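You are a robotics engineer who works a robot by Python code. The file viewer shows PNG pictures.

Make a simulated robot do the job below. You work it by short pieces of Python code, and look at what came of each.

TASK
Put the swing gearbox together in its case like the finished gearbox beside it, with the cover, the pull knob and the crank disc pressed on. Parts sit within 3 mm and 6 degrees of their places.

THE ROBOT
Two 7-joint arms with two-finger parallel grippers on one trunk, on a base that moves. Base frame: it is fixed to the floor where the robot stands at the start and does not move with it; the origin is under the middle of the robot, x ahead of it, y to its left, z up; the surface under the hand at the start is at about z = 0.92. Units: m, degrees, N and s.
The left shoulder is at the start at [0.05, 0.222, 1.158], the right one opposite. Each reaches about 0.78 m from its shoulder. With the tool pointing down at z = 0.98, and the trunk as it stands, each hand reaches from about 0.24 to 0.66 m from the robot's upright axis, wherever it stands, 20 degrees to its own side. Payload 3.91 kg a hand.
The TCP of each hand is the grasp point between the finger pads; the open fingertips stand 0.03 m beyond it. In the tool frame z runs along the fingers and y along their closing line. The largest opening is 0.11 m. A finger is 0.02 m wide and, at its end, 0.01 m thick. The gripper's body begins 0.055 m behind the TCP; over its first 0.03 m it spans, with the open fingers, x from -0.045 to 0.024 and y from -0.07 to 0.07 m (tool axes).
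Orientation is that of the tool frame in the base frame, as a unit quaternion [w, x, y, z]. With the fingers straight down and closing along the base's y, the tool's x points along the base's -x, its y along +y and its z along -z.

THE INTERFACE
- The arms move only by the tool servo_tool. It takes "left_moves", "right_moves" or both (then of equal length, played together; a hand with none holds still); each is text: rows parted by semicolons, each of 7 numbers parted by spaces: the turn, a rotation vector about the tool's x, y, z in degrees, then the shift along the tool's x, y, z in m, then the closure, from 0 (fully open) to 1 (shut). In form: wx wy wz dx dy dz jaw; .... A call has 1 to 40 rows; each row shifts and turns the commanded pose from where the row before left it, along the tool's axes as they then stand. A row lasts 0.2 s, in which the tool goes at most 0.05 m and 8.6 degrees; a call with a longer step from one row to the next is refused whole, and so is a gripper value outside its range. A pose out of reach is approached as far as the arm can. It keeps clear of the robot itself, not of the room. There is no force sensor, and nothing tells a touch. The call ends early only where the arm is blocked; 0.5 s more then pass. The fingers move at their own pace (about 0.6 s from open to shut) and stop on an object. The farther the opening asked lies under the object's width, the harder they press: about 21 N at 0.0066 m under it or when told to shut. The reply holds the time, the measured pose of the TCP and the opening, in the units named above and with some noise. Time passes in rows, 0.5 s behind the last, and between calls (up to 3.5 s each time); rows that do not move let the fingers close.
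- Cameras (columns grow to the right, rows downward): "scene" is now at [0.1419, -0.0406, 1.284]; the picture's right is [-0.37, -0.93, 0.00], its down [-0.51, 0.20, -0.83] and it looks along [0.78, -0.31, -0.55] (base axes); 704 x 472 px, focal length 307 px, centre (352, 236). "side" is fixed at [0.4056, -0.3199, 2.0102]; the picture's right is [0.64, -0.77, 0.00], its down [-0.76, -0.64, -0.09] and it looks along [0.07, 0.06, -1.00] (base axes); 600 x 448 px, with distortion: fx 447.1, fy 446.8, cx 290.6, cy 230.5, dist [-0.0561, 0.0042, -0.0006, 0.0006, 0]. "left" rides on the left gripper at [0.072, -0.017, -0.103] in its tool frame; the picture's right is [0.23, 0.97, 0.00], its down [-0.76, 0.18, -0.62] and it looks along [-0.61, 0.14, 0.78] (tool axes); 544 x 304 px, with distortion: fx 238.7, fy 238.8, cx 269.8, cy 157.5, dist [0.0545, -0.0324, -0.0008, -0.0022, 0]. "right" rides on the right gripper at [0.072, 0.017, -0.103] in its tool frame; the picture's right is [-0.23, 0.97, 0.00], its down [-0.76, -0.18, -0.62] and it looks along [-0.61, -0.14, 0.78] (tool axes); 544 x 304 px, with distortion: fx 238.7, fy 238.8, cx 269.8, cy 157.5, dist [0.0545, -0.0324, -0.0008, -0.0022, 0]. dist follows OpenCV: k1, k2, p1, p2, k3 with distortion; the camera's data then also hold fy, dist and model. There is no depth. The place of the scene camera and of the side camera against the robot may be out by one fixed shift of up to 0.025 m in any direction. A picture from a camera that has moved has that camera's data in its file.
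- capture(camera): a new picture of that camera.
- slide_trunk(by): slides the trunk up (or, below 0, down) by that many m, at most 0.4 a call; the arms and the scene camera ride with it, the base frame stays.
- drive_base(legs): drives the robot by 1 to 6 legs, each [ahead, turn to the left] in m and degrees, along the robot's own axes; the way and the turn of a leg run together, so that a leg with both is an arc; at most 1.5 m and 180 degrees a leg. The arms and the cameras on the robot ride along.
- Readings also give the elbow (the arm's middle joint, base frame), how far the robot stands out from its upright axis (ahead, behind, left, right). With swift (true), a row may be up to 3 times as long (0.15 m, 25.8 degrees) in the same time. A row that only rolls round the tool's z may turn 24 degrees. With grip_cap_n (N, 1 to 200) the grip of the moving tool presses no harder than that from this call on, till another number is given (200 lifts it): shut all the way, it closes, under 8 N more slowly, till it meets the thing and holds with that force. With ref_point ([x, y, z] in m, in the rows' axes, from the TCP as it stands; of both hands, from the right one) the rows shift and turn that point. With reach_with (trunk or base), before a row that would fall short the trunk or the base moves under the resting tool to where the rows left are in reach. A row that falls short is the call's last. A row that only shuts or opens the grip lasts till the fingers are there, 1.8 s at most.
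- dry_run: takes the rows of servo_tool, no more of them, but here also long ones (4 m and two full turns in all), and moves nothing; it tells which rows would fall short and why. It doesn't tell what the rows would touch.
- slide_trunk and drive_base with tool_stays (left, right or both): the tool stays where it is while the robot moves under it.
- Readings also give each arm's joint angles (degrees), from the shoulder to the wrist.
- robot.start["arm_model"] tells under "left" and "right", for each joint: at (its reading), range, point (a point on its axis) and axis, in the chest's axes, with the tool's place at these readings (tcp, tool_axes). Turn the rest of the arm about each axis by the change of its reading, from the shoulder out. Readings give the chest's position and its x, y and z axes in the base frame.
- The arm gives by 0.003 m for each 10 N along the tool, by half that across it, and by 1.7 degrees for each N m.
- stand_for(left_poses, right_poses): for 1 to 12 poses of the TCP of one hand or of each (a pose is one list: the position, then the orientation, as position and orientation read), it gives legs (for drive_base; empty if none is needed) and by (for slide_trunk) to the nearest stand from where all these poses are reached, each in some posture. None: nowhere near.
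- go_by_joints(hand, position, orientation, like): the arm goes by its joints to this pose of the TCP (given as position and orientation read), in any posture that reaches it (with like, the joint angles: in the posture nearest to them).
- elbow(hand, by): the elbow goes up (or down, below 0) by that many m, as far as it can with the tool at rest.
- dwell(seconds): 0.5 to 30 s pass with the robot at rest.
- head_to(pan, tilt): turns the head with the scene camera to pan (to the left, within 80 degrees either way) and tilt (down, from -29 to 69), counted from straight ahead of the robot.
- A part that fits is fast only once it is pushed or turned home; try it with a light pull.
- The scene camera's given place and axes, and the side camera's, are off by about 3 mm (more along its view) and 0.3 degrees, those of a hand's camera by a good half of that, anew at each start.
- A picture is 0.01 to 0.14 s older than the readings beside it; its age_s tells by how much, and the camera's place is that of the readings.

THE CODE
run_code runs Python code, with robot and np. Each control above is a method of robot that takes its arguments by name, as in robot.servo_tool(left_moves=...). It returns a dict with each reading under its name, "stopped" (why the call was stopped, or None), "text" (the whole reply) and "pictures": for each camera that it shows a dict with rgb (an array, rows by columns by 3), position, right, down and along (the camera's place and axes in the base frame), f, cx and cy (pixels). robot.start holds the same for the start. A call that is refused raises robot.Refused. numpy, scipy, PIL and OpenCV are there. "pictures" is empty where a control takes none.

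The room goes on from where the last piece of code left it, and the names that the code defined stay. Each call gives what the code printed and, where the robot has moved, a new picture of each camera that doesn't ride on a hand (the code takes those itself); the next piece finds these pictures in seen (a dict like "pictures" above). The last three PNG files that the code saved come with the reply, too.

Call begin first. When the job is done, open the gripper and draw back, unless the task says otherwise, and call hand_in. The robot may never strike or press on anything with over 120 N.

Request:
begin()

```text
The code runs in /workdir/runs/start0.
t: 0.0
left_position: [0.3411, -0.0217, 1.2813]
left_orientation: [0.0, 0.0, 1.0, 0.0]
left_opening: 0.1102
left_joint angles: [132.8, 6.2, -83.5, 73.7, 129.9, -109.9, 77.3]
left_elbow: [0.2674, 0.2356, 1.3618]
right_position: [0.3484, -0.3646, 1.2727]
right_orientation: [-0.001, 0.001, 1.0, 0.001]
right_opening: 0.11
right_joint angles: [-7.7, 129.9, 34.0, 87.8, -48.5, 109.7, -159.5]
right_elbow: [0.0933, -0.4411, 1.3562]
trunk travel left (down, up): [-0.4, 0.082]
robot x, y, heading: [-0.0005, 0.0001, 0.0]
stands out: [0.393, 0.293, 0.297, 0.514]
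chest position: [-0.0006, 0.0002, 1.1581]
chest axes: [[1.0, 0.0, 0.0], [0.0, 1.0, 0.0], [0.0, 0.0, 1.0]]
head pan, tilt: [-21.7, 33.4]
at 0 s; pictures: scene, side
```

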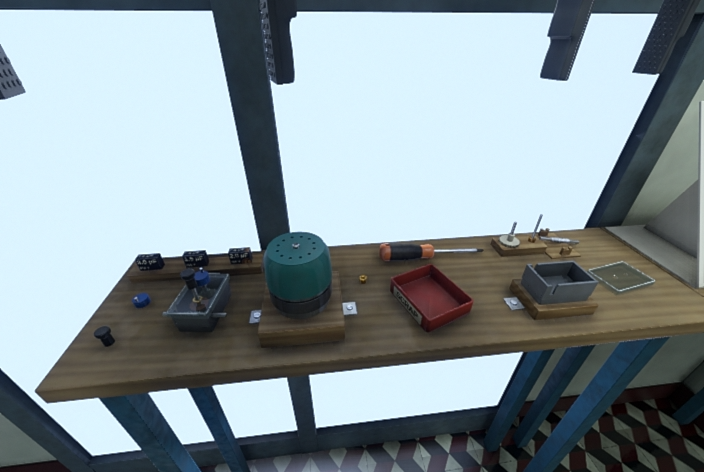

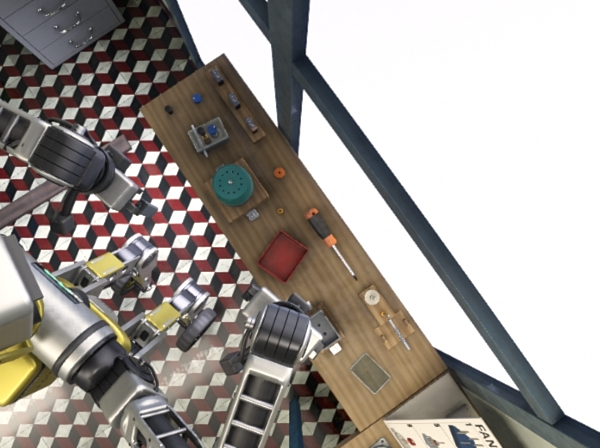

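```python
from PIL import Image
import cv2
print(robot.start.keys())
print(robot.start['arm_model'])
def save(p,name,sc=2,crop=None):
    im=Image.fromarray(p['rgb'] if isinstance(p,dict) else p)
    if crop: im=im.crop(crop)
    im=im.resize((int(im.width*sc),int(im.height*sc)),Image.LANCZOS); im.save(name)
r=robot.capture(camera='scene'); print(r['text']); 
p=r['pictures']['scene']; print({k:v for k,v in p.items() if k!='rgb'})
save(p,'a.png',4,(60,200,380,380))
save(p,'b.png',4,(400,190,704,350))
r=robot.capture(camera='side'); p=r['pictures']['side']; print({k:v for k,v in p.items() if k!='rgb'})
save(p,'c.png',3,(130,30,470,448))
```

```text
dict_keys(['stopped', 'text', 't', 'left_position', 'left_orientation', 'left_opening', 'left_joint angles', 'left_elbow', 'right_position', 'right_orientation', 'right_opening', 'right_joint angles', 'right_elbow', 'trunk travel left (down, up)', 'robot x, y, heading', 'stands out', 'chest position', 'chest axes', 'head pan, tilt', 'pictures', 'arm_model'])
{'left': {'at': [132.77, 6.2, -83.46, 73.65, 129.94, -109.89, 77.3], 'range': [[-66.0, 170.0], [-23.0, 147.0], [-147.0, 147.0], [2.0, 144.0], [-164.0, 164.0], [-115.0, 115.0], [-172.0, 172.0]], 'point': [[0.05, 0.1578, 0.0], [0.05, 0.2222, 0.0], [0.1152, 0.2319, 0.0603], [0.2672, 0.2346, 0.204], [0.3003, 0.1577, 0.2474], [0.3408, -0.0219, 0.3141], [0.3408, -0.0219, 0.2591]], 'axis': [[0.0, -1.0, 0.0], [-0.679, 0.0, 0.7341], [-0.7298, -0.108, -0.6751], [0.6836, -0.1132, -0.721], [-0.2068, 0.9174, -0.3401], [-0.9755, -0.2198, 0.0], [0.0001, -0.0001, 1.0]], 'slides': [False, False, False, False, False, False, False], 'tcp': [0.3408, -0.0219, 0.1241], 'tool_axes': [[-1.0, -0.0001, 0.0001], [-0.0001, 1.0, 0.0001], [-0.0001, 0.0001, -1.0]]}, 'right': {'at': [-7.69, 129.87, 33.97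, 87.83, -48.48, 109.75, -159.54], 'range': [[-66.0, 170.0], [-23.0, 147.0], [-147.0, 147.0], [2.0, 144.0], [-164.0, 164.0], [-115.0, 115.0], [-172.0, 172.0]], 'point': [[0.05, -0.1578, 0.0], [0.05, -0.2222, 0.0], [0.0577, -0.2908, 0.0567], [0.0931, -0.4435, 0.1953], [0.1754, -0.4288, 0.2389], [0.3481, -0.3644, 0.3051], [0.3481, -0.3643, 0.2501]], 'axis': [[0.0, -1.0, 0.0], [-0.991, 0.0, 0.1338], [0.0858, -0.7675, 0.6353], [-0.4686, 0.5316, 0.7055], [0.8818, 0.3289, 0.3379], [-0.3499, 0.9368, 0.0012], [-0.0004, 0.0011, -1.0]], 'slides': [False, False, False, False, False, False, False], 'tcp': [0.348, -0.3641, 0.1151], 'tool_axes': [[-1.0, -0.0004, 0.0004], [-0.0004, 1.0, 0.0011], [-0.0004, 0.0011, -1.0]]}}
taken
{'position': array([ 0.1419, -0.0406,  1.284 ]), 'right': array([-0.3695, -0.9292,  0.    ]), 'down': array([-0.5122,  0.2037, -0.8344]), 'along': array([ 0.7753, -0.3083, -0.5512]), 'f': 306.7, 'cx': 352.0, 'cy': 236.0, 'age_s': 0.031}
{'position': array([ 0.4056, -0.3199,  2.0102]), 'right': array([ 0.6434, -0.7656,  0.    ]), 'down': array([-0.7622, -0.6406, -0.093 ]), 'along': array([ 0.0712,  0.0598, -0.9957]), 'f': 447.1, 'cx': 290.6, 'cy': 230.5, 'fy': 446.8, 'dist': array([-0.0561,  0.0042, -0.0006,  0.0006,  0.    ]), 'model': 'radial', 'age_s': 0.094}
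at 0 s; pictures: a.png, b.png, c.png
```

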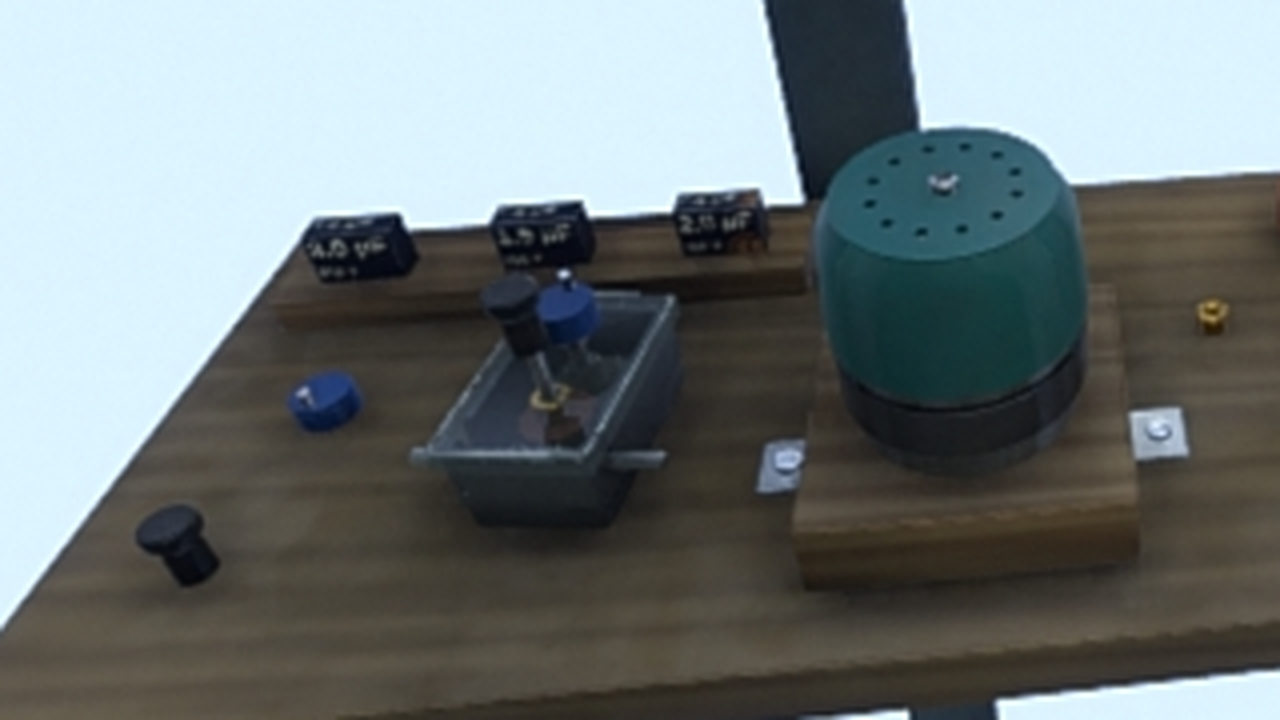

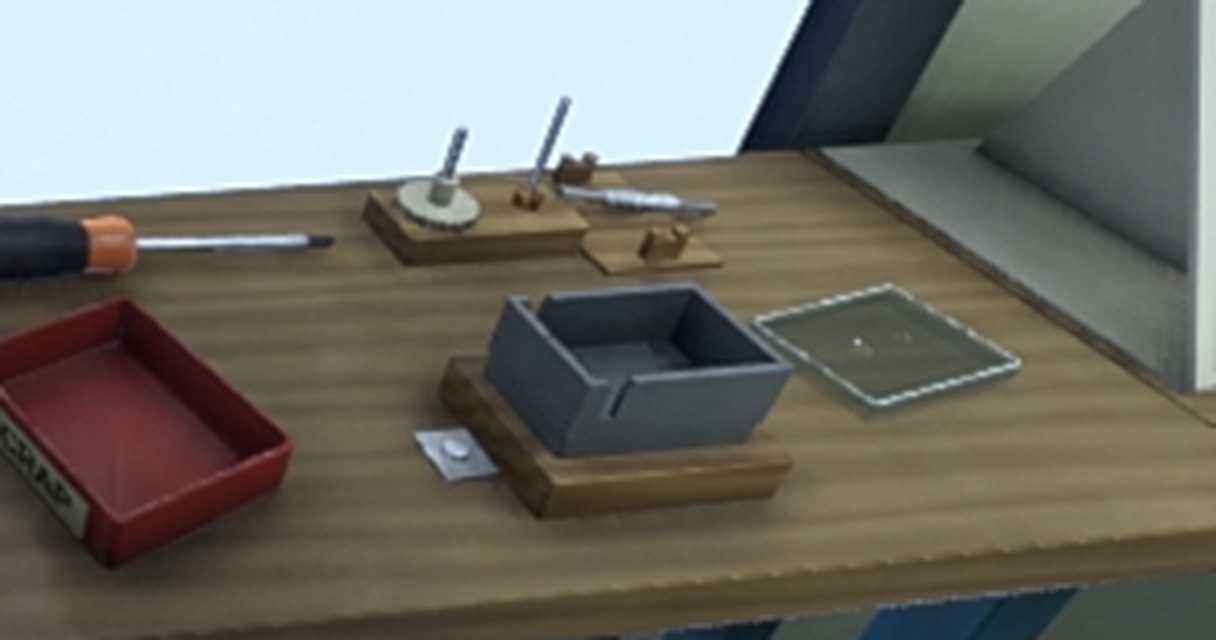

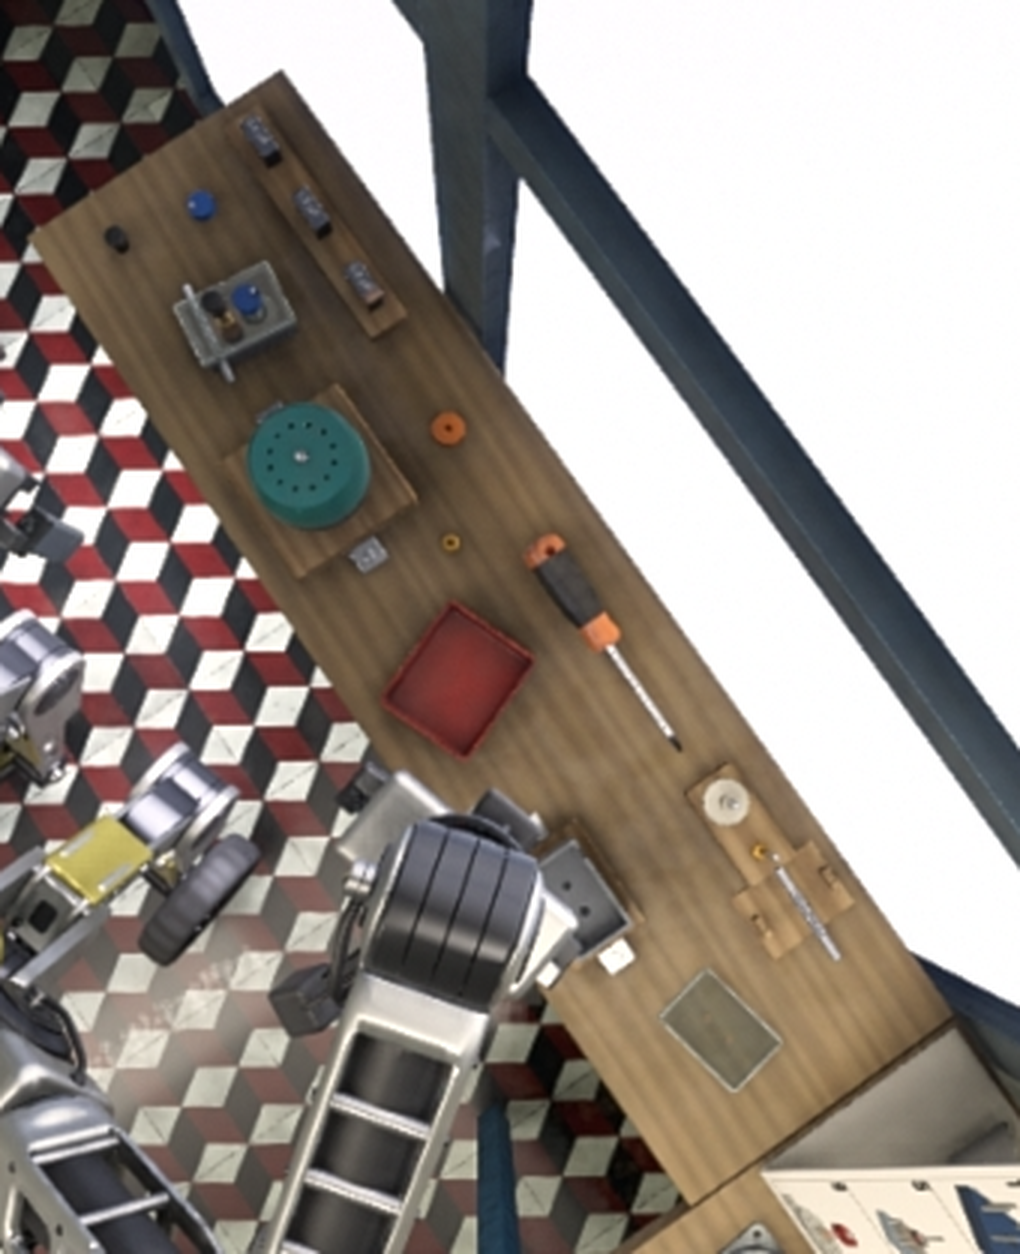

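```python
from scipy.spatial.transform import Rotation as Rot, Slerp
np.set_printoptions(precision=4,suppress=True,linewidth=150)
def Kd(p):
    K=np.array([[p['f'],0,p['cx']],[0,p.get('fy',p['f']),p['cy']],[0,0,1.]])
    d=np.array(p.get('dist',np.zeros(5)),float)
    return K,d
def Rc(p): return np.array([p['right'],p['down'],p['along']]).T
def ray(p,uv):
    K,d=Kd(p)
    n=cv2.undistortPoints(np.array([[uv]],float),K,d)[0,0]
    v=Rc(p)@np.array([n[0],n[1],1.]); return v/np.linalg.norm(v)
def onz(p,uv,z):
    v=ray(p,uv); o=np.array(p['position']); return o+v*(z-o[2])/v[2]
def proj(p,X):
    K,d=Kd(p); X=np.atleast_2d(X).astype(float)
    Xc=(X-p['position'])@Rc(p)
    uv,_=cv2.projectPoints(Xc,np.zeros(3),np.zeros(3),K,d)
    return uv[:,0,:]
def tri(obs):
    A=np.zeros((3,3));b=np.zeros(3)
    for p,uv in obs:
        v=ray(p,uv);M=np.eye(3)-np.outer(v,v);A+=M;b+=M@p['position']
    X=np.linalg.solve(A,b)
    return X,[ (proj(p,X)[0]-uv).round(1) for p,uv in obs]
sd=robot.capture(camera='side')['pictures']['side']; sc0=robot.capture(camera='scene')['pictures']['scene']
c=lambda x,y:(130+x/3,30+y/3)
for n,uv in dict(knob=c(117,240),disc=c(201,205),model=c(238,315),motor=c(305,460),orange=c(448,428),brass=c(450,542),gear=c(727,802),spindle=c(760,851),worm=c(808,910),case=c(575,900),cover=c(720,1030),t1=c(30,238),t2=c(281,70),t3=c(952,1020),t4=c(692,1203)).items():
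    print(n,onz(sd,uv,0.92))
for n,uv in dict(knob=(107,343),disc=(141,302),brass=(363,281),cover=(621,277),t1=(36,391),t2=(137,257)).items(): print(n,onz(sc0,uv,0.92))
print(robot.capture(camera='left')['text'])
L=robot.capture(camera='left')['pictures']['left'];R=robot.capture(camera='right')['pictures']['right']
print({k:v for k,v in L.items() if k!='rgb'})
save(L,'a.png');save(R,'b.png')
```

```text
knob [0.5201 0.1789 0.92  ]
disc [0.5886 0.1443 0.92  ]
model [0.5367 0.0568 0.92  ]
motor [ 0.4795 -0.0671  0.92  ]
orange [ 0.5759 -0.1402  0.92  ]
brass [ 0.5043 -0.2029  0.92  ]
gear [ 0.4863 -0.5107  0.92  ]
spindle [ 0.473 -0.556  0.92 ]
worm [ 0.4614 -0.6156  0.92  ]
case [ 0.3474 -0.4665  0.92  ]
cover [ 0.3425 -0.6213  0.92  ]
t1 [0.474  0.2375 0.92  ]
t2 [0.7229 0.1716 0.92  ]
t3 [ 0.4677 -0.7607  0.92  ]
t4 [ 0.2235 -0.6907  0.92  ]
knob [0.5273 0.1777 0.92  ]
disc [0.5998 0.1461 0.92  ]
brass [ 0.5131 -0.2091  0.92  ]
cover [ 0.3521 -0.6426  0.92  ]
t1 [0.4776 0.2408 0.92  ]
t2 [0.7398 0.173  0.92  ]
taken
{'position': array([ 0.268 , -0.0401,  1.3858]), 'right': array([-0.2277,  0.9737,  0.0013]), 'down': array([0.7628, 0.1775, 0.6218]), 'along': array([ 0.6053,  0.1425, -0.7832]), 'f': 238.7, 'cx': 269.8, 'cy': 157.5, 'fy': 238.8, 'dist': array([ 0.0545, -0.0324, -0.0008, -0.0022,  0.    ]), 'model': 'radial', 'age_s': 0.035}
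at 0 s; pictures: a.png, b.png
```

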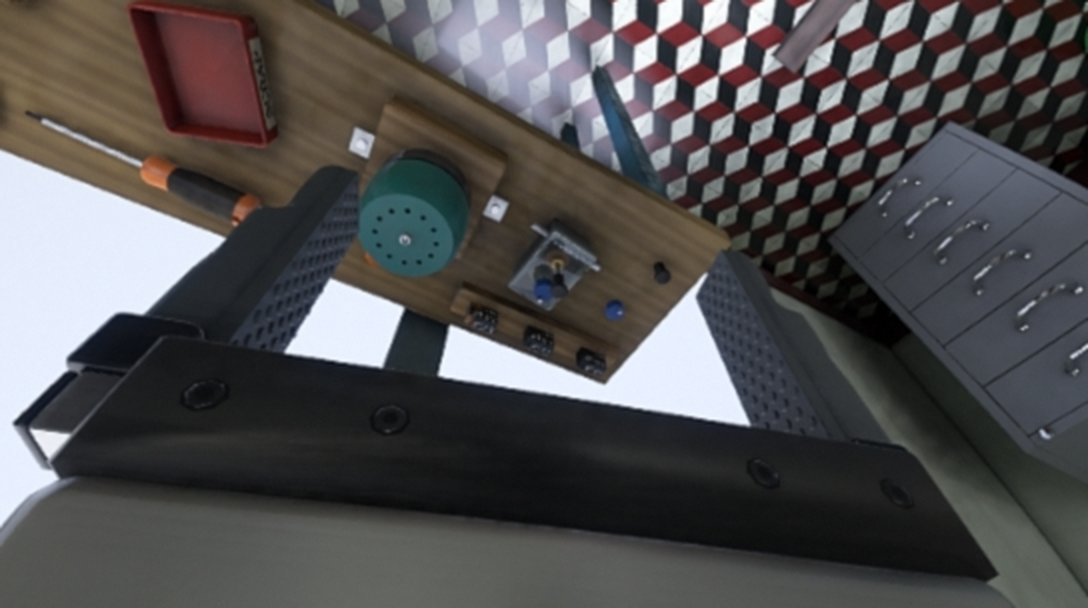

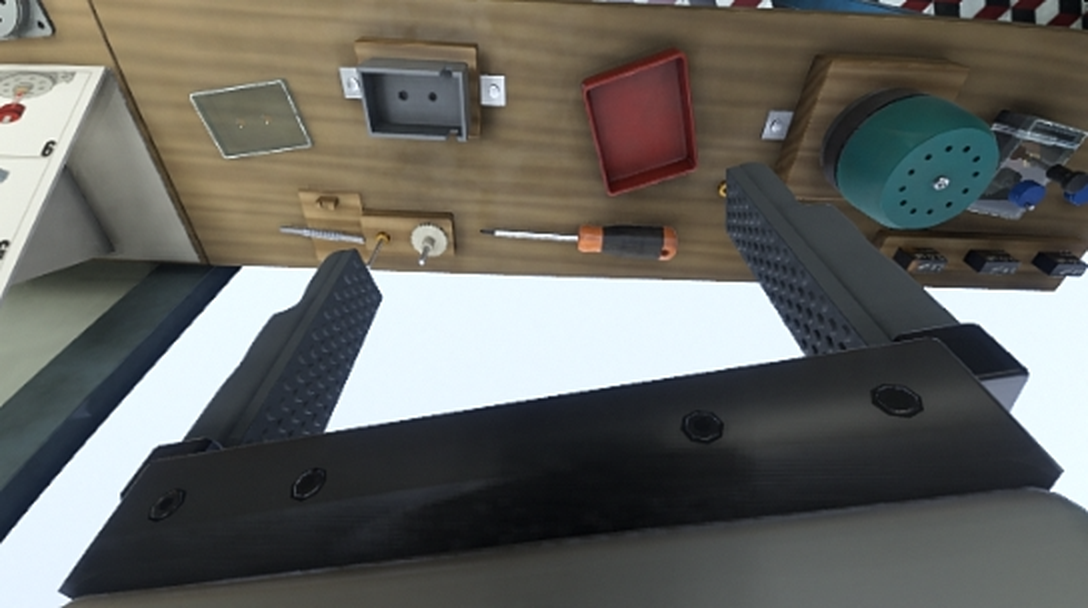

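```python
r=robot.head_to(pan=-75,tilt=15); print(r['text'])
p=robot.capture(camera='scene')['pictures']['scene']; save(p,'a.png',2)
```

```text
t: 1.6
left_position: [0.3411, -0.0217, 1.2813]
left_orientation: [0.0, 0.0, 1.0, 0.0]
left_opening: 0.1102
left_joint angles: [132.8, 6.2, -83.5, 73.7, 129.9, -109.9, 77.3]
left_elbow: [0.2674, 0.2356, 1.3618]
right_position: [0.3485, -0.3645, 1.2727]
right_orientation: [-0.001, 0.001, 1.0, 0.001]
right_opening: 0.11
right_joint angles: [-7.7, 129.9, 34.0, 87.8, -48.5, 109.7, -159.5]
right_elbow: [0.0933, -0.4411, 1.3562]
trunk travel left (down, up): [-0.4, 0.082]
robot x, y, heading: [-0.0005, 0.0001, 0.0]
stands out: [0.393, 0.293, 0.297, 0.514]
chest position: [-0.0006, 0.0002, 1.1581]
chest axes: [[1.0, 0.0, 0.0], [0.0, 1.0, 0.0], [0.0, 0.0, 1.0]]
head pan, tilt: [-75.1, 14.9]
at 2 s; pictures: scene, side, a.png
```

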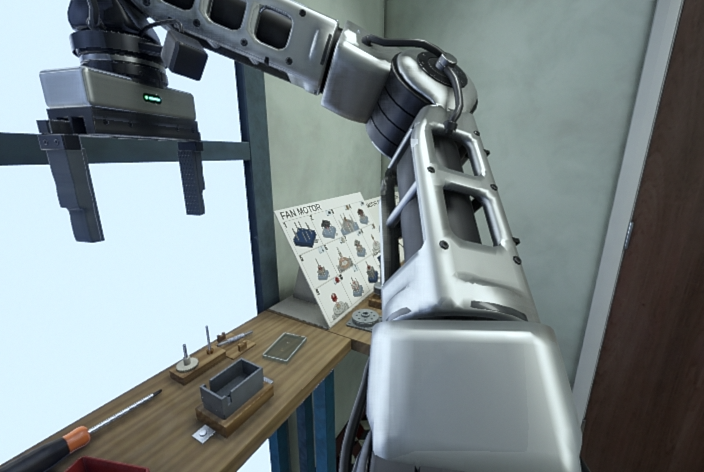

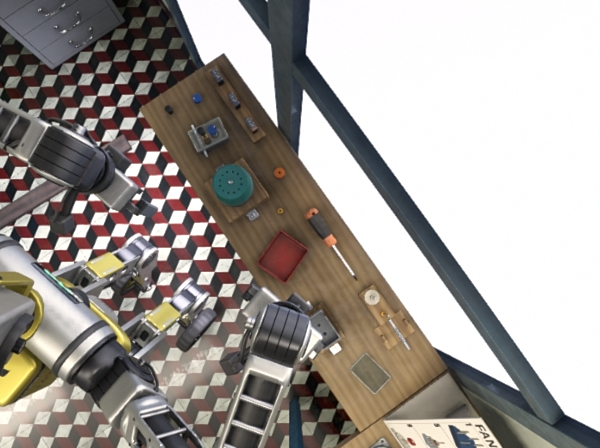

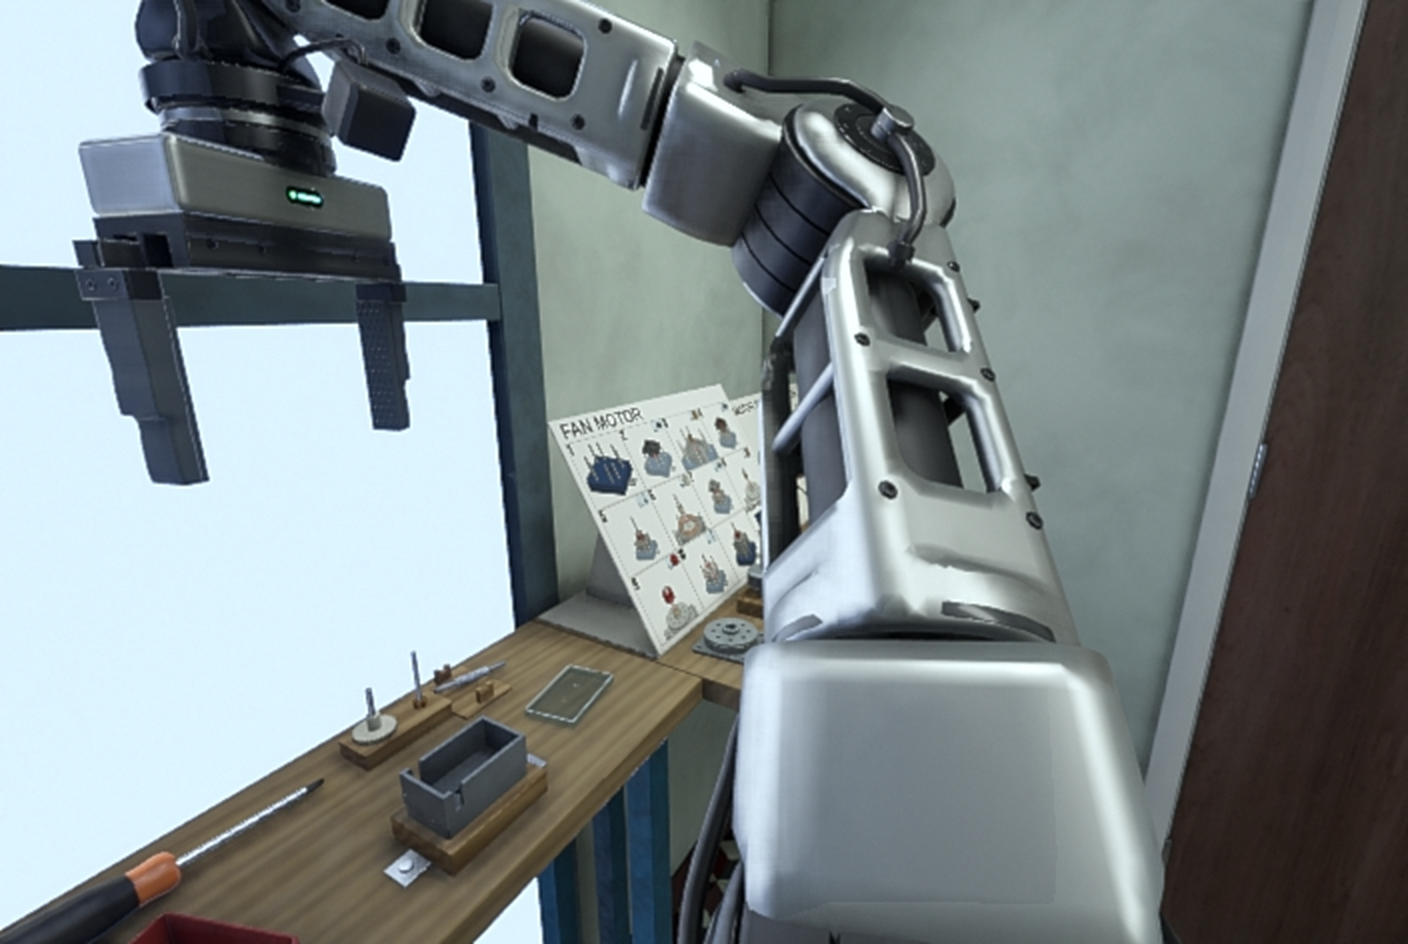

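```python
ST={}
def upd(r):
    for k,v in r.items():
        if k not in('pictures','text'): ST[k]=v
    return r
upd(r)
def q2R(q): return Rot.from_quat([q[1],q[2],q[3],q[0]]).as_matrix()
def R2q(R):
    x,y,z,w=Rot.from_matrix(R).as_quat(); return [w,x,y,z]
def pose(h): return np.array(ST[h+'_position'],float),q2R(ST[h+'_orientation'])
RD=np.diag([-1.,1,-1])
def Rz(a): return Rot.from_euler('z',a,degrees=True).as_matrix()
def down(yaw=0,pitch=0,roll=0):
    # yaw about base z ; pitch>0: fingers lean forward(away from camera side) ; roll about tool x
    return Rz(yaw)@RD@Rot.from_euler('y',-pitch,degrees=True).as_matrix()@Rot.from_euler('x',roll,degrees=True).as_matrix()
JAW={'left':0.,'right':0.}
def rows_to(p0,R0,p1,R1,jaw,step=0.03,ang=7,nmin=1):
    rv=Rot.from_matrix(R0.T@R1).as_rotvec(degrees=True)
    n=int(max(nmin,np.ceil(np.linalg.norm(p1-p0)/step-1e-9),np.ceil(np.linalg.norm(rv)/ang-1e-9)))
    rows=[];R=R0.copy()
    for i in range(n):
        d=R.T@((p1-p0)/n); w=rv/n
        rows.append(list(w)+list(d)+[jaw]); R=R@Rot.from_rotvec(w,degrees=True).as_matrix()
    return rows
def fmt(rows): return '; '.join(' '.join('%.6f'%x for x in r) for r in rows)
def send(h,rows,**kw):
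    r=None
    for i in range(0,len(rows),40):
        r=upd(robot.servo_tool(**{h+'_moves':fmt(rows[i:i+40])},**kw))
        if r['stopped']: print('STOPPED',r['stopped']); break
    return r
def show(h,p1=None,R1=None):
    p,R=pose(h); s=f"{h} t={ST['t']} p={p} open={ST[h+'_opening']} J={ST[h+'_joint angles']}"
    if p1 is not None: s+=f" err={(p-p1)*1000} rot={Rot.from_matrix(R@R1.T).as_rotvec(degrees=True).round(2)}"
    print(s)
def move(h,p1,R1=None,step=0.03,ang=7,jaw=None,quiet=False,**kw):
    p0,R0=pose(h); p1=np.array(p1,float)
    if R1 is None: R1=R0
    if jaw is not None: JAW[h]=jaw
    r=send(h,rows_to(p0,R0,p1,R1,JAW[h],step,ang),**kw)
    if not quiet: show(h,p1,R1)
    return r
def dry(h,p1,R1=None):
    p0,R0=pose(h)
    if R1 is None: R1=R0
    r=robot.dry_run(**{h+'_moves':fmt(rows_to(p0,R0,np.array(p1,float),R1,JAW[h],0.04,8))}); return r['text']
def cap(c): return robot.capture(camera=c)['pictures'][c]
print(down(0,20))
robot.head_to(pan=-15,tilt=40)
print(dry('left',[0.50,0.10,1.10],down(-15)))
```

```text
[[-0.9397  0.      0.342 ]
 [ 0.      1.      0.    ]
 [-0.342   0.     -0.9397]]
every row is in reach
at 3 s; pictures: scene, side
```

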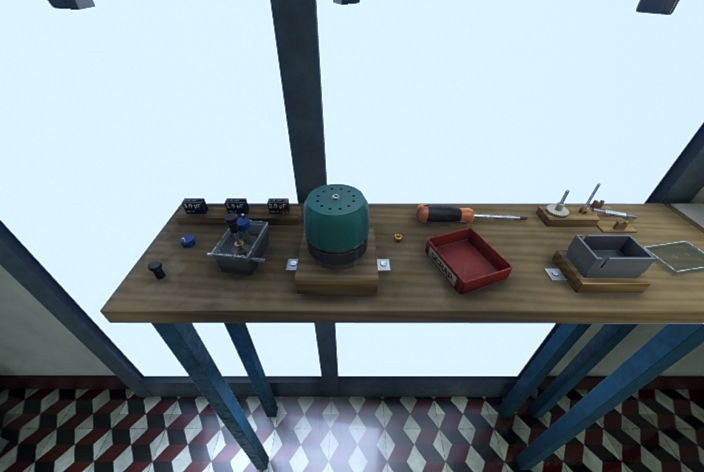

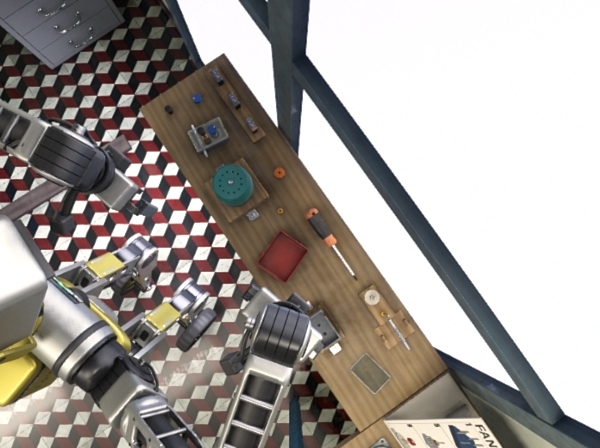

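```python
move('left',[0.45,0.07,1.2],down(-15))
move('left',[0.51,0.07,1.08],down(-15))
L1=cap('left'); save(L1,'a.png',2.5)
```

```text
left t=5.1 p=[0.4481 0.0689 1.2008] open=0.1102 J=[121.0, 18.8, -91.2, 75.6, 117.0, -105.5, 45.5] err=[-1.9 -1.1  0.8] rot=[0.04 0.34 0.3 ]
left t=6.5 p=[0.512  0.0692 1.081 ] open=0.1102 J=[108.8, 17.0, -98.5, 71.4, 107.8, -93.0, 38.4] err=[ 2.  -0.8  1. ] rot=[-0.03 -0.23 -0.29]
at 7 s; pictures: scene, side, a.png
```

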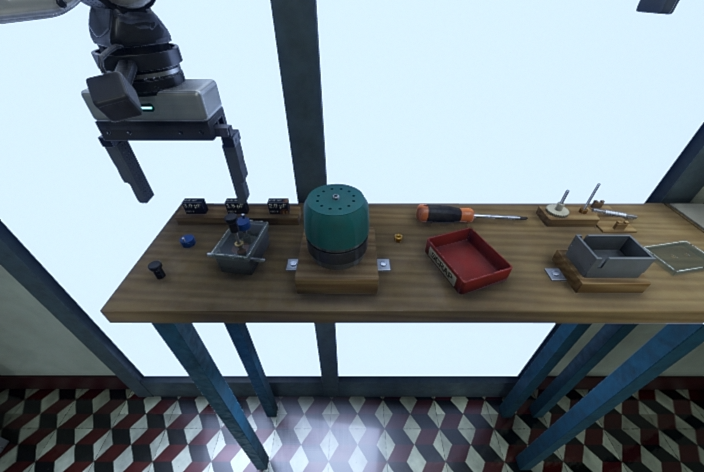

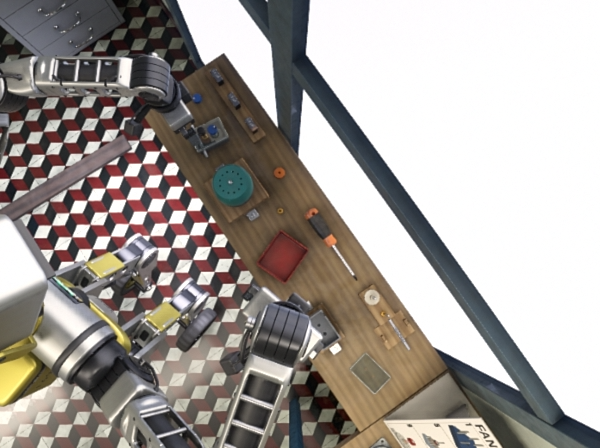

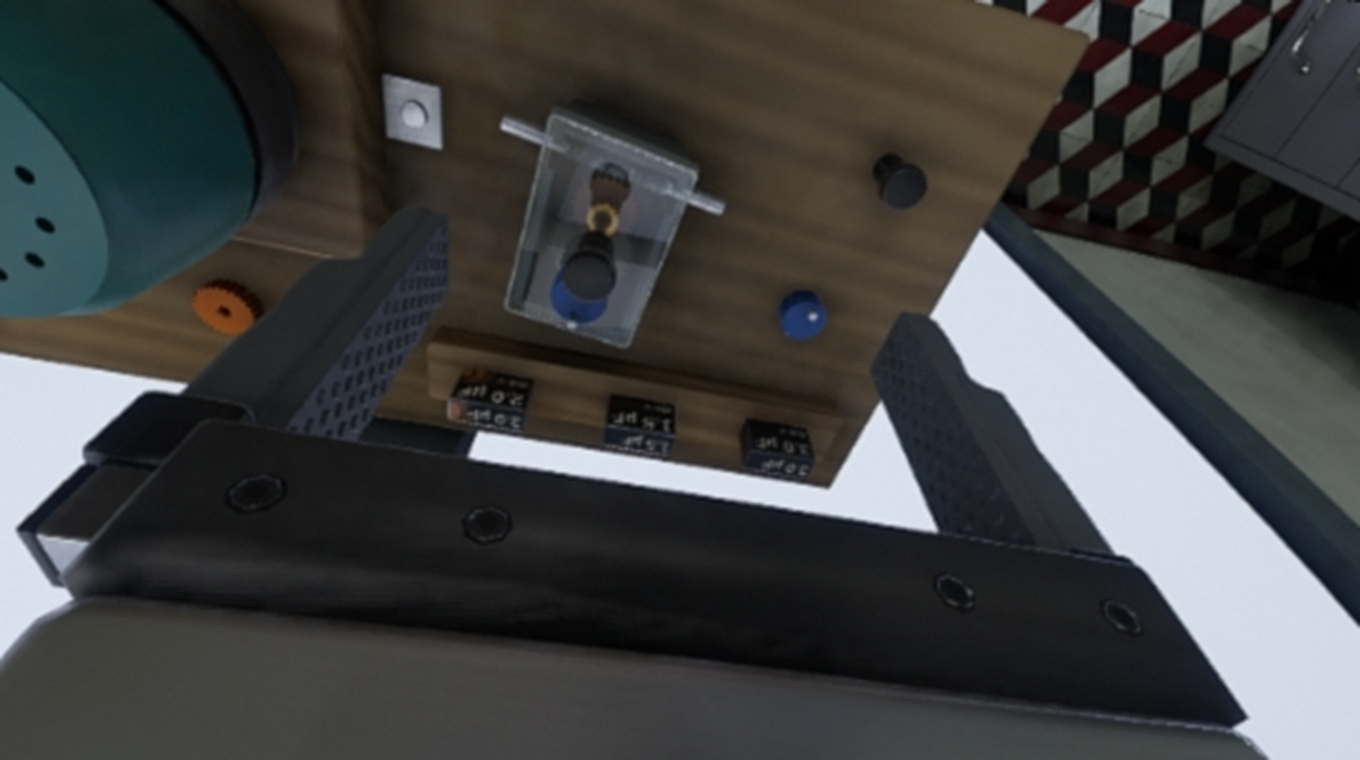

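```python
for i in range(3):
    send('left',[[0]*7]); show('left')
upd(robot.dwell(seconds=1)); show('left')
def capn(c,n=6):
    ps=[cap(c) for i in range(n)]
    p=dict(ps[-1]); p['rgb']=np.mean([q['rgb'] for q in ps],0).round().astype(np.uint8)
    p['rgbf']=np.mean([q['rgb'] for q in ps],0)
    for k in('position','right','down','along'): p[k]=np.mean([q[k] for q in ps],0)
    if c in('left','right'): p['tcp']=pose(c)
    return p
def zoom(p,name,X=None,uv=None,w=60,h=None,sc=None,gamma=0.75,rot=False):
    if uv is None: uv=proj(p,X)[0]
    h=h or w; sc=sc or int(max(1,600//max(w,h)))
    x0,y0=int(round(uv[0]-w)),int(round(uv[1]-h))
    a=(255*(p.get('rgbf',p['rgb'])/255.)**gamma).clip(0,255).astype(np.uint8)
    im=Image.fromarray(a).crop((x0,y0,x0+2*w,y0+2*h)).resize((2*w*sc,2*h*sc),Image.BICUBIC)
    if rot: im=im.rotate(180)
    im.save(name); print(name,'origin',x0,y0,'scale',sc)
    return lambda x,y:(x0+(x+.5)/sc-.5,y0+(y+.5)/sc-.5)
L1=capn('left'); zoom(L1,'a.png',uv=(243,92),w=60)
print(dry('left',[0.50,0.07,1.05],down(-15,35)))
```

```text
left t=6.8 p=[0.5122 0.0693 1.0812] open=0.1102 J=[108.9, 17.0, -98.4, 71.5, 107.8, -92.9, 38.4]
left t=7.1 p=[0.5121 0.0693 1.0814] open=0.1102 J=[108.9, 17.0, -98.4, 71.5, 107.8, -93.0, 38.4]
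left t=7.4 p=[0.5121 0.0694 1.0814] open=0.1102 J=[108.9, 17.0, -98.4, 71.5, 107.8, -93.0, 38.4]
left t=8.4 p=[0.5121 0.0694 1.0814] open=0.1102 J=[108.9, 17.0, -98.4, 71.5, 107.8, -93.0, 38.4]
a.png origin 183 32 scale 10
every row is in reach
at 8 s; pictures: scene, side, a.png
```

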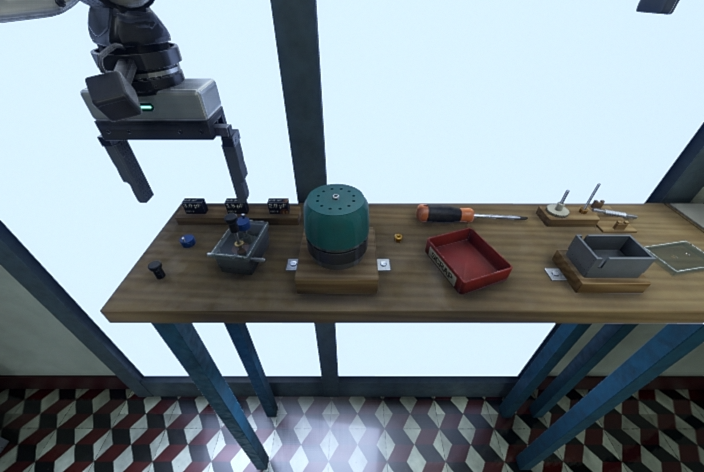

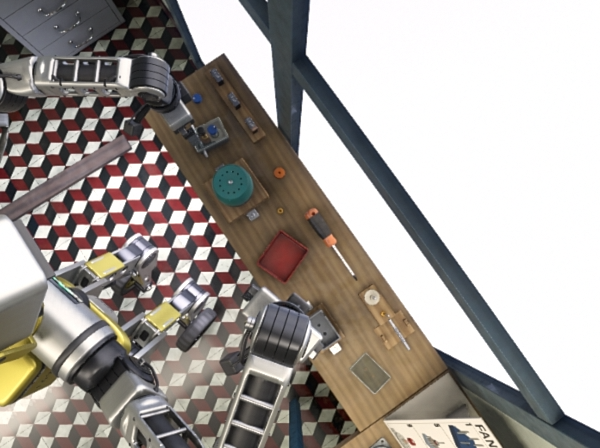

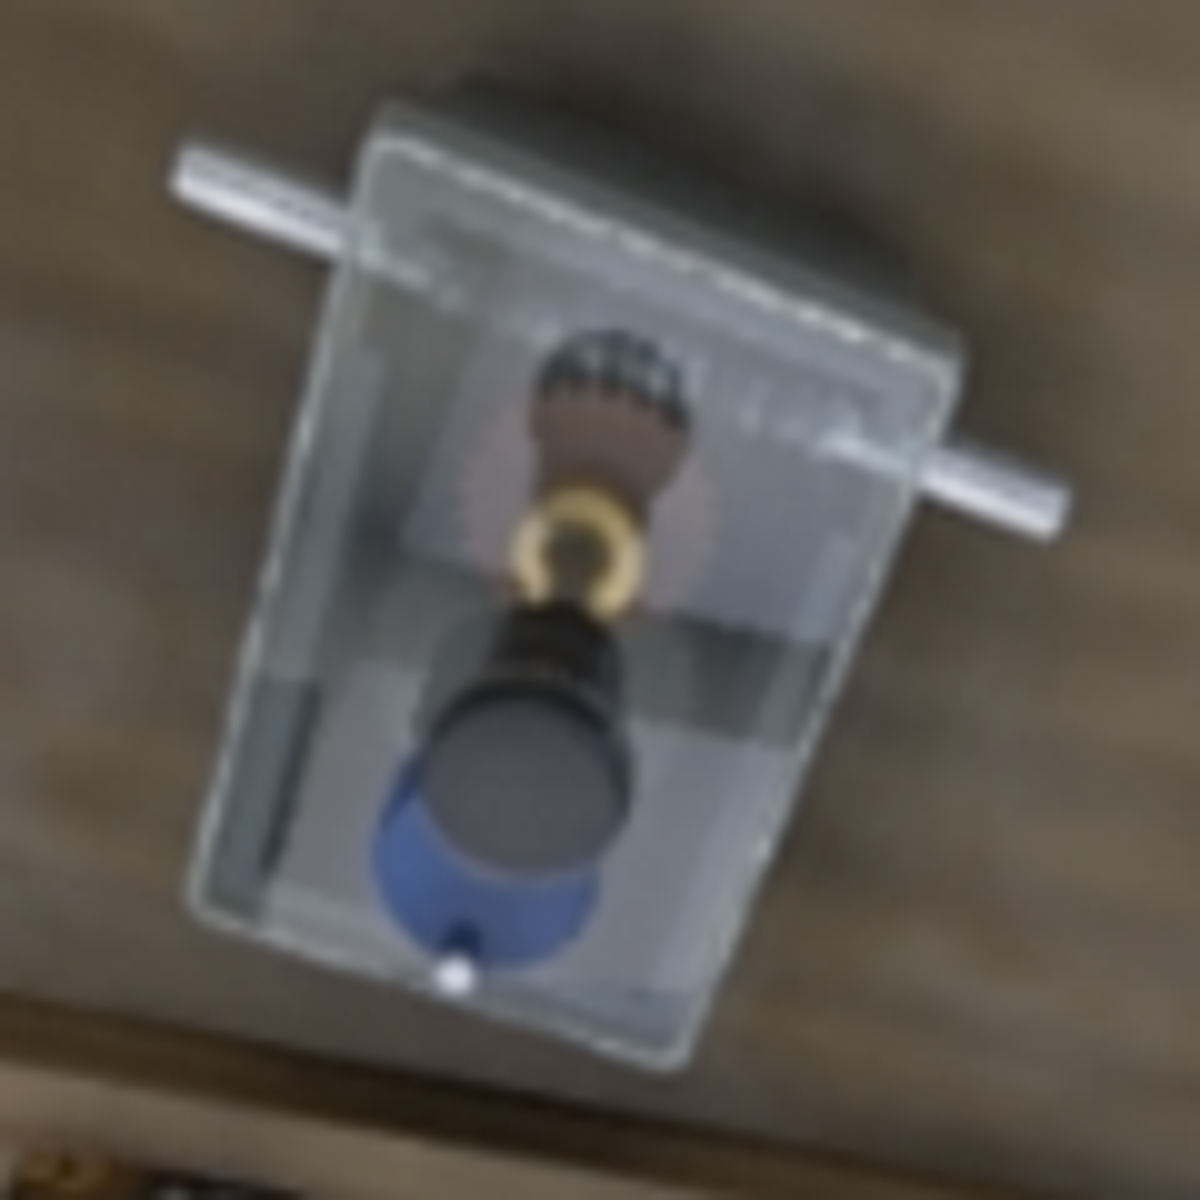

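```python
CMD={h:pose(h) for h in('left','right')}
def path(h,wps,step=0.03,ang=7,**kw):
    p0,R0=CMD[h]; rows=[]
    for w in wps:
        p1=np.array(w[0],float); R1=w[1] if w[1] is not None else R0
        rows+=rows_to(p0,R0,p1,R1,JAW[h],w[2] if len(w)>2 else step,ang); p0,R0=p1,R1
    r=send(h,rows,**kw); CMD[h]=(p0,R0)
    p,R=pose(h)
    if r['stopped'] or np.linalg.norm(p-p0)>0.012:
        print('!! off target',r['stopped'],(p-p0)*1000); print(r['text'][:400]); CMD[h]=pose(h); raise RuntimeError('move fell short')
    return r
def move(h,p1,R1=None,step=0.03,ang=7,jaw=None,quiet=False,**kw):
    if jaw is not None: JAW[h]=jaw
    r=path(h,[(p1,R1)],step,ang,**kw)
    if not quiet: show(h,*CMD[h])
    return r
def fine(h,p1,R1,n=3,tol=0.0003,quiet=False,**kw):
    # reach p1,R1 as measured (free air only)
    p1=np.array(p1,float)
    move(h,p1,R1,quiet=True,**kw)
    for i in range(n):
        send(h,[[0]*6+[JAW[h]]])
        p,R=pose(h); e=p1-p; er=R1@R.T
        if np.linalg.norm(e)<tol and np.linalg.norm(Rot.from_matrix(er).as_rotvec(degrees=True))<0.2: break
        move(h,CMD[h][0]+e,er@CMD[h][1],quiet=True)
    if not quiet: show(h,p1,R1)
def view(X,R,off=(0.02,0,0.06)): return np.array(X)-R@np.array(off)
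sc1=capn('scene'); zoom(sc1,'b.png',uv=(237,243),w=45)
print(tri([(L1,(235.5,110.5)),(sc1,(230.5,216))]))
print(tri([(L1,(9.5,70)),(sc1,(335,197))]))
Rv=down(-45,25); pv=view([0.525,0.06,0.965],Rv,(0.025,0,0.065)); print(pv)
move('left',pv+[0,0,0.04],Rv); move('left',pv,Rv)
L2=capn('left'); save(L2,'c.png',2); zoom(L2,'a.png',X=[0.53,0.057,0.965],w=70,rot=True)
```

```text
b.png origin 192 198 scale 13
(array([0.5236, 0.0461, 1.0158]), [array([ 3.2, -2.2]), array([ 1.7, -1.4])])
(array([ 0.4865, -0.0923,  1.0387]), [array([-8.9,  6.6]), array([-2.1,  4.1])])
[0.5216 0.0634 1.0345]
left t=10.0 p=[0.5217 0.0642 1.0739] open=0.1102 J=[104.4, 31.6, -93.4, 91.9, 95.4, -69.5, 16.4] err=[ 0.1029  0.7971 -0.5755] rot=[-0.05 -0.1  -0.03]
left t=10.8 p=[0.521  0.0647 1.0332] open=0.1102 J=[101.0, 32.2, -96.4, 94.0, 91.7, -64.9, 18.1] err=[-0.5971  1.2971 -1.2755] rot=[ 0.06 -0.    0.23]
a.png origin 207 1 scale 8
at 11 s; pictures: scene, side, b.png, c.png, a.png
```

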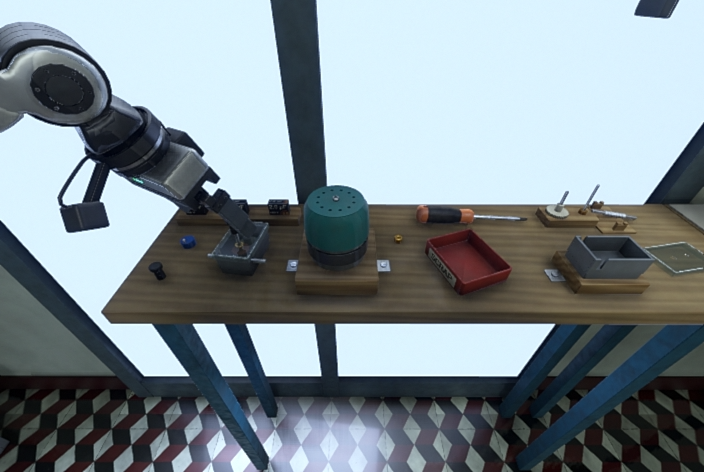

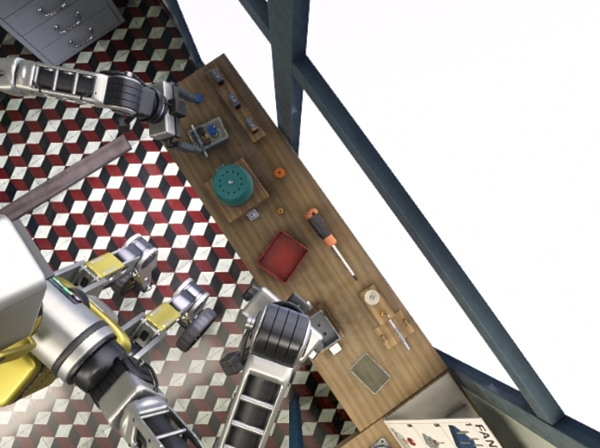

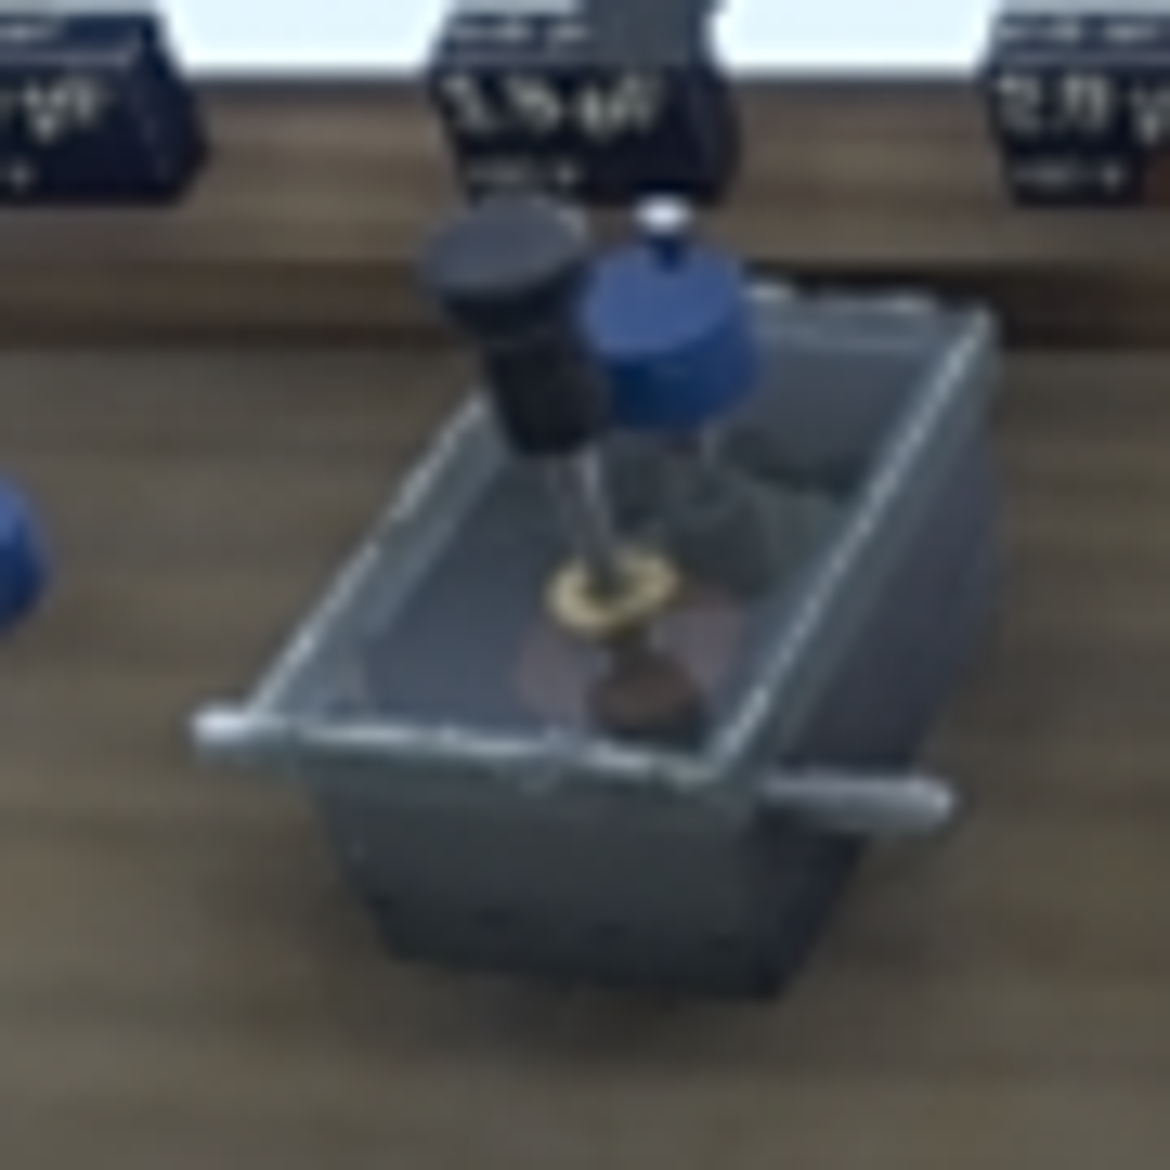

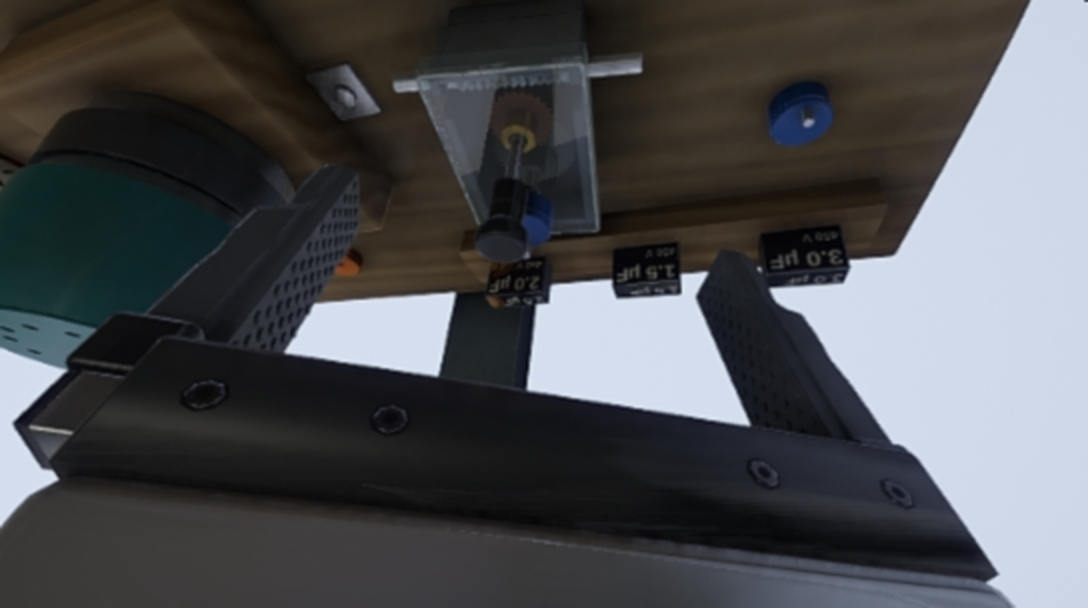

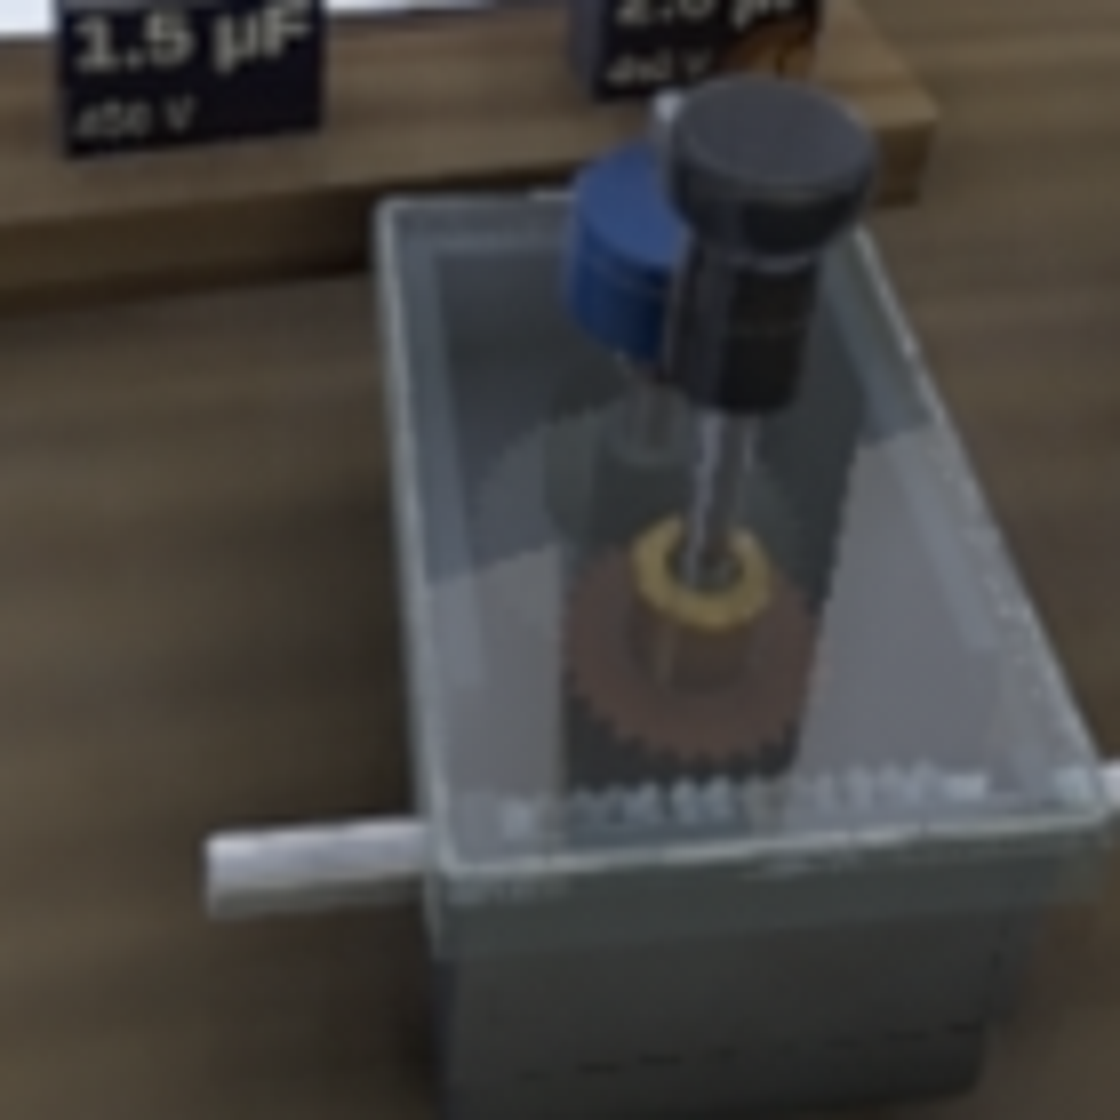

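```python
Rv=down(-105,30); pv=view([0.53,0.057,0.968],Rv,(0.025,0,0.06)); print(pv)
move('left',CMD['left'][0]+[0,0.02,0.05])
print(dry('left',pv+[0,0,0.04],Rv))
```

```text
[0.5322 0.0651 1.0325]
left t=11.7 p=[0.5222 0.0849 1.0827] open=0.1102 J=[104.8, 34.7, -92.6, 92.8, 96.5, -70.9, 14.2] err=[ 0.6029  1.4971 -1.7755] rot=[-0.14 -0.19  0.18]
every row is in reach
at 12 s; pictures: scene, side
```

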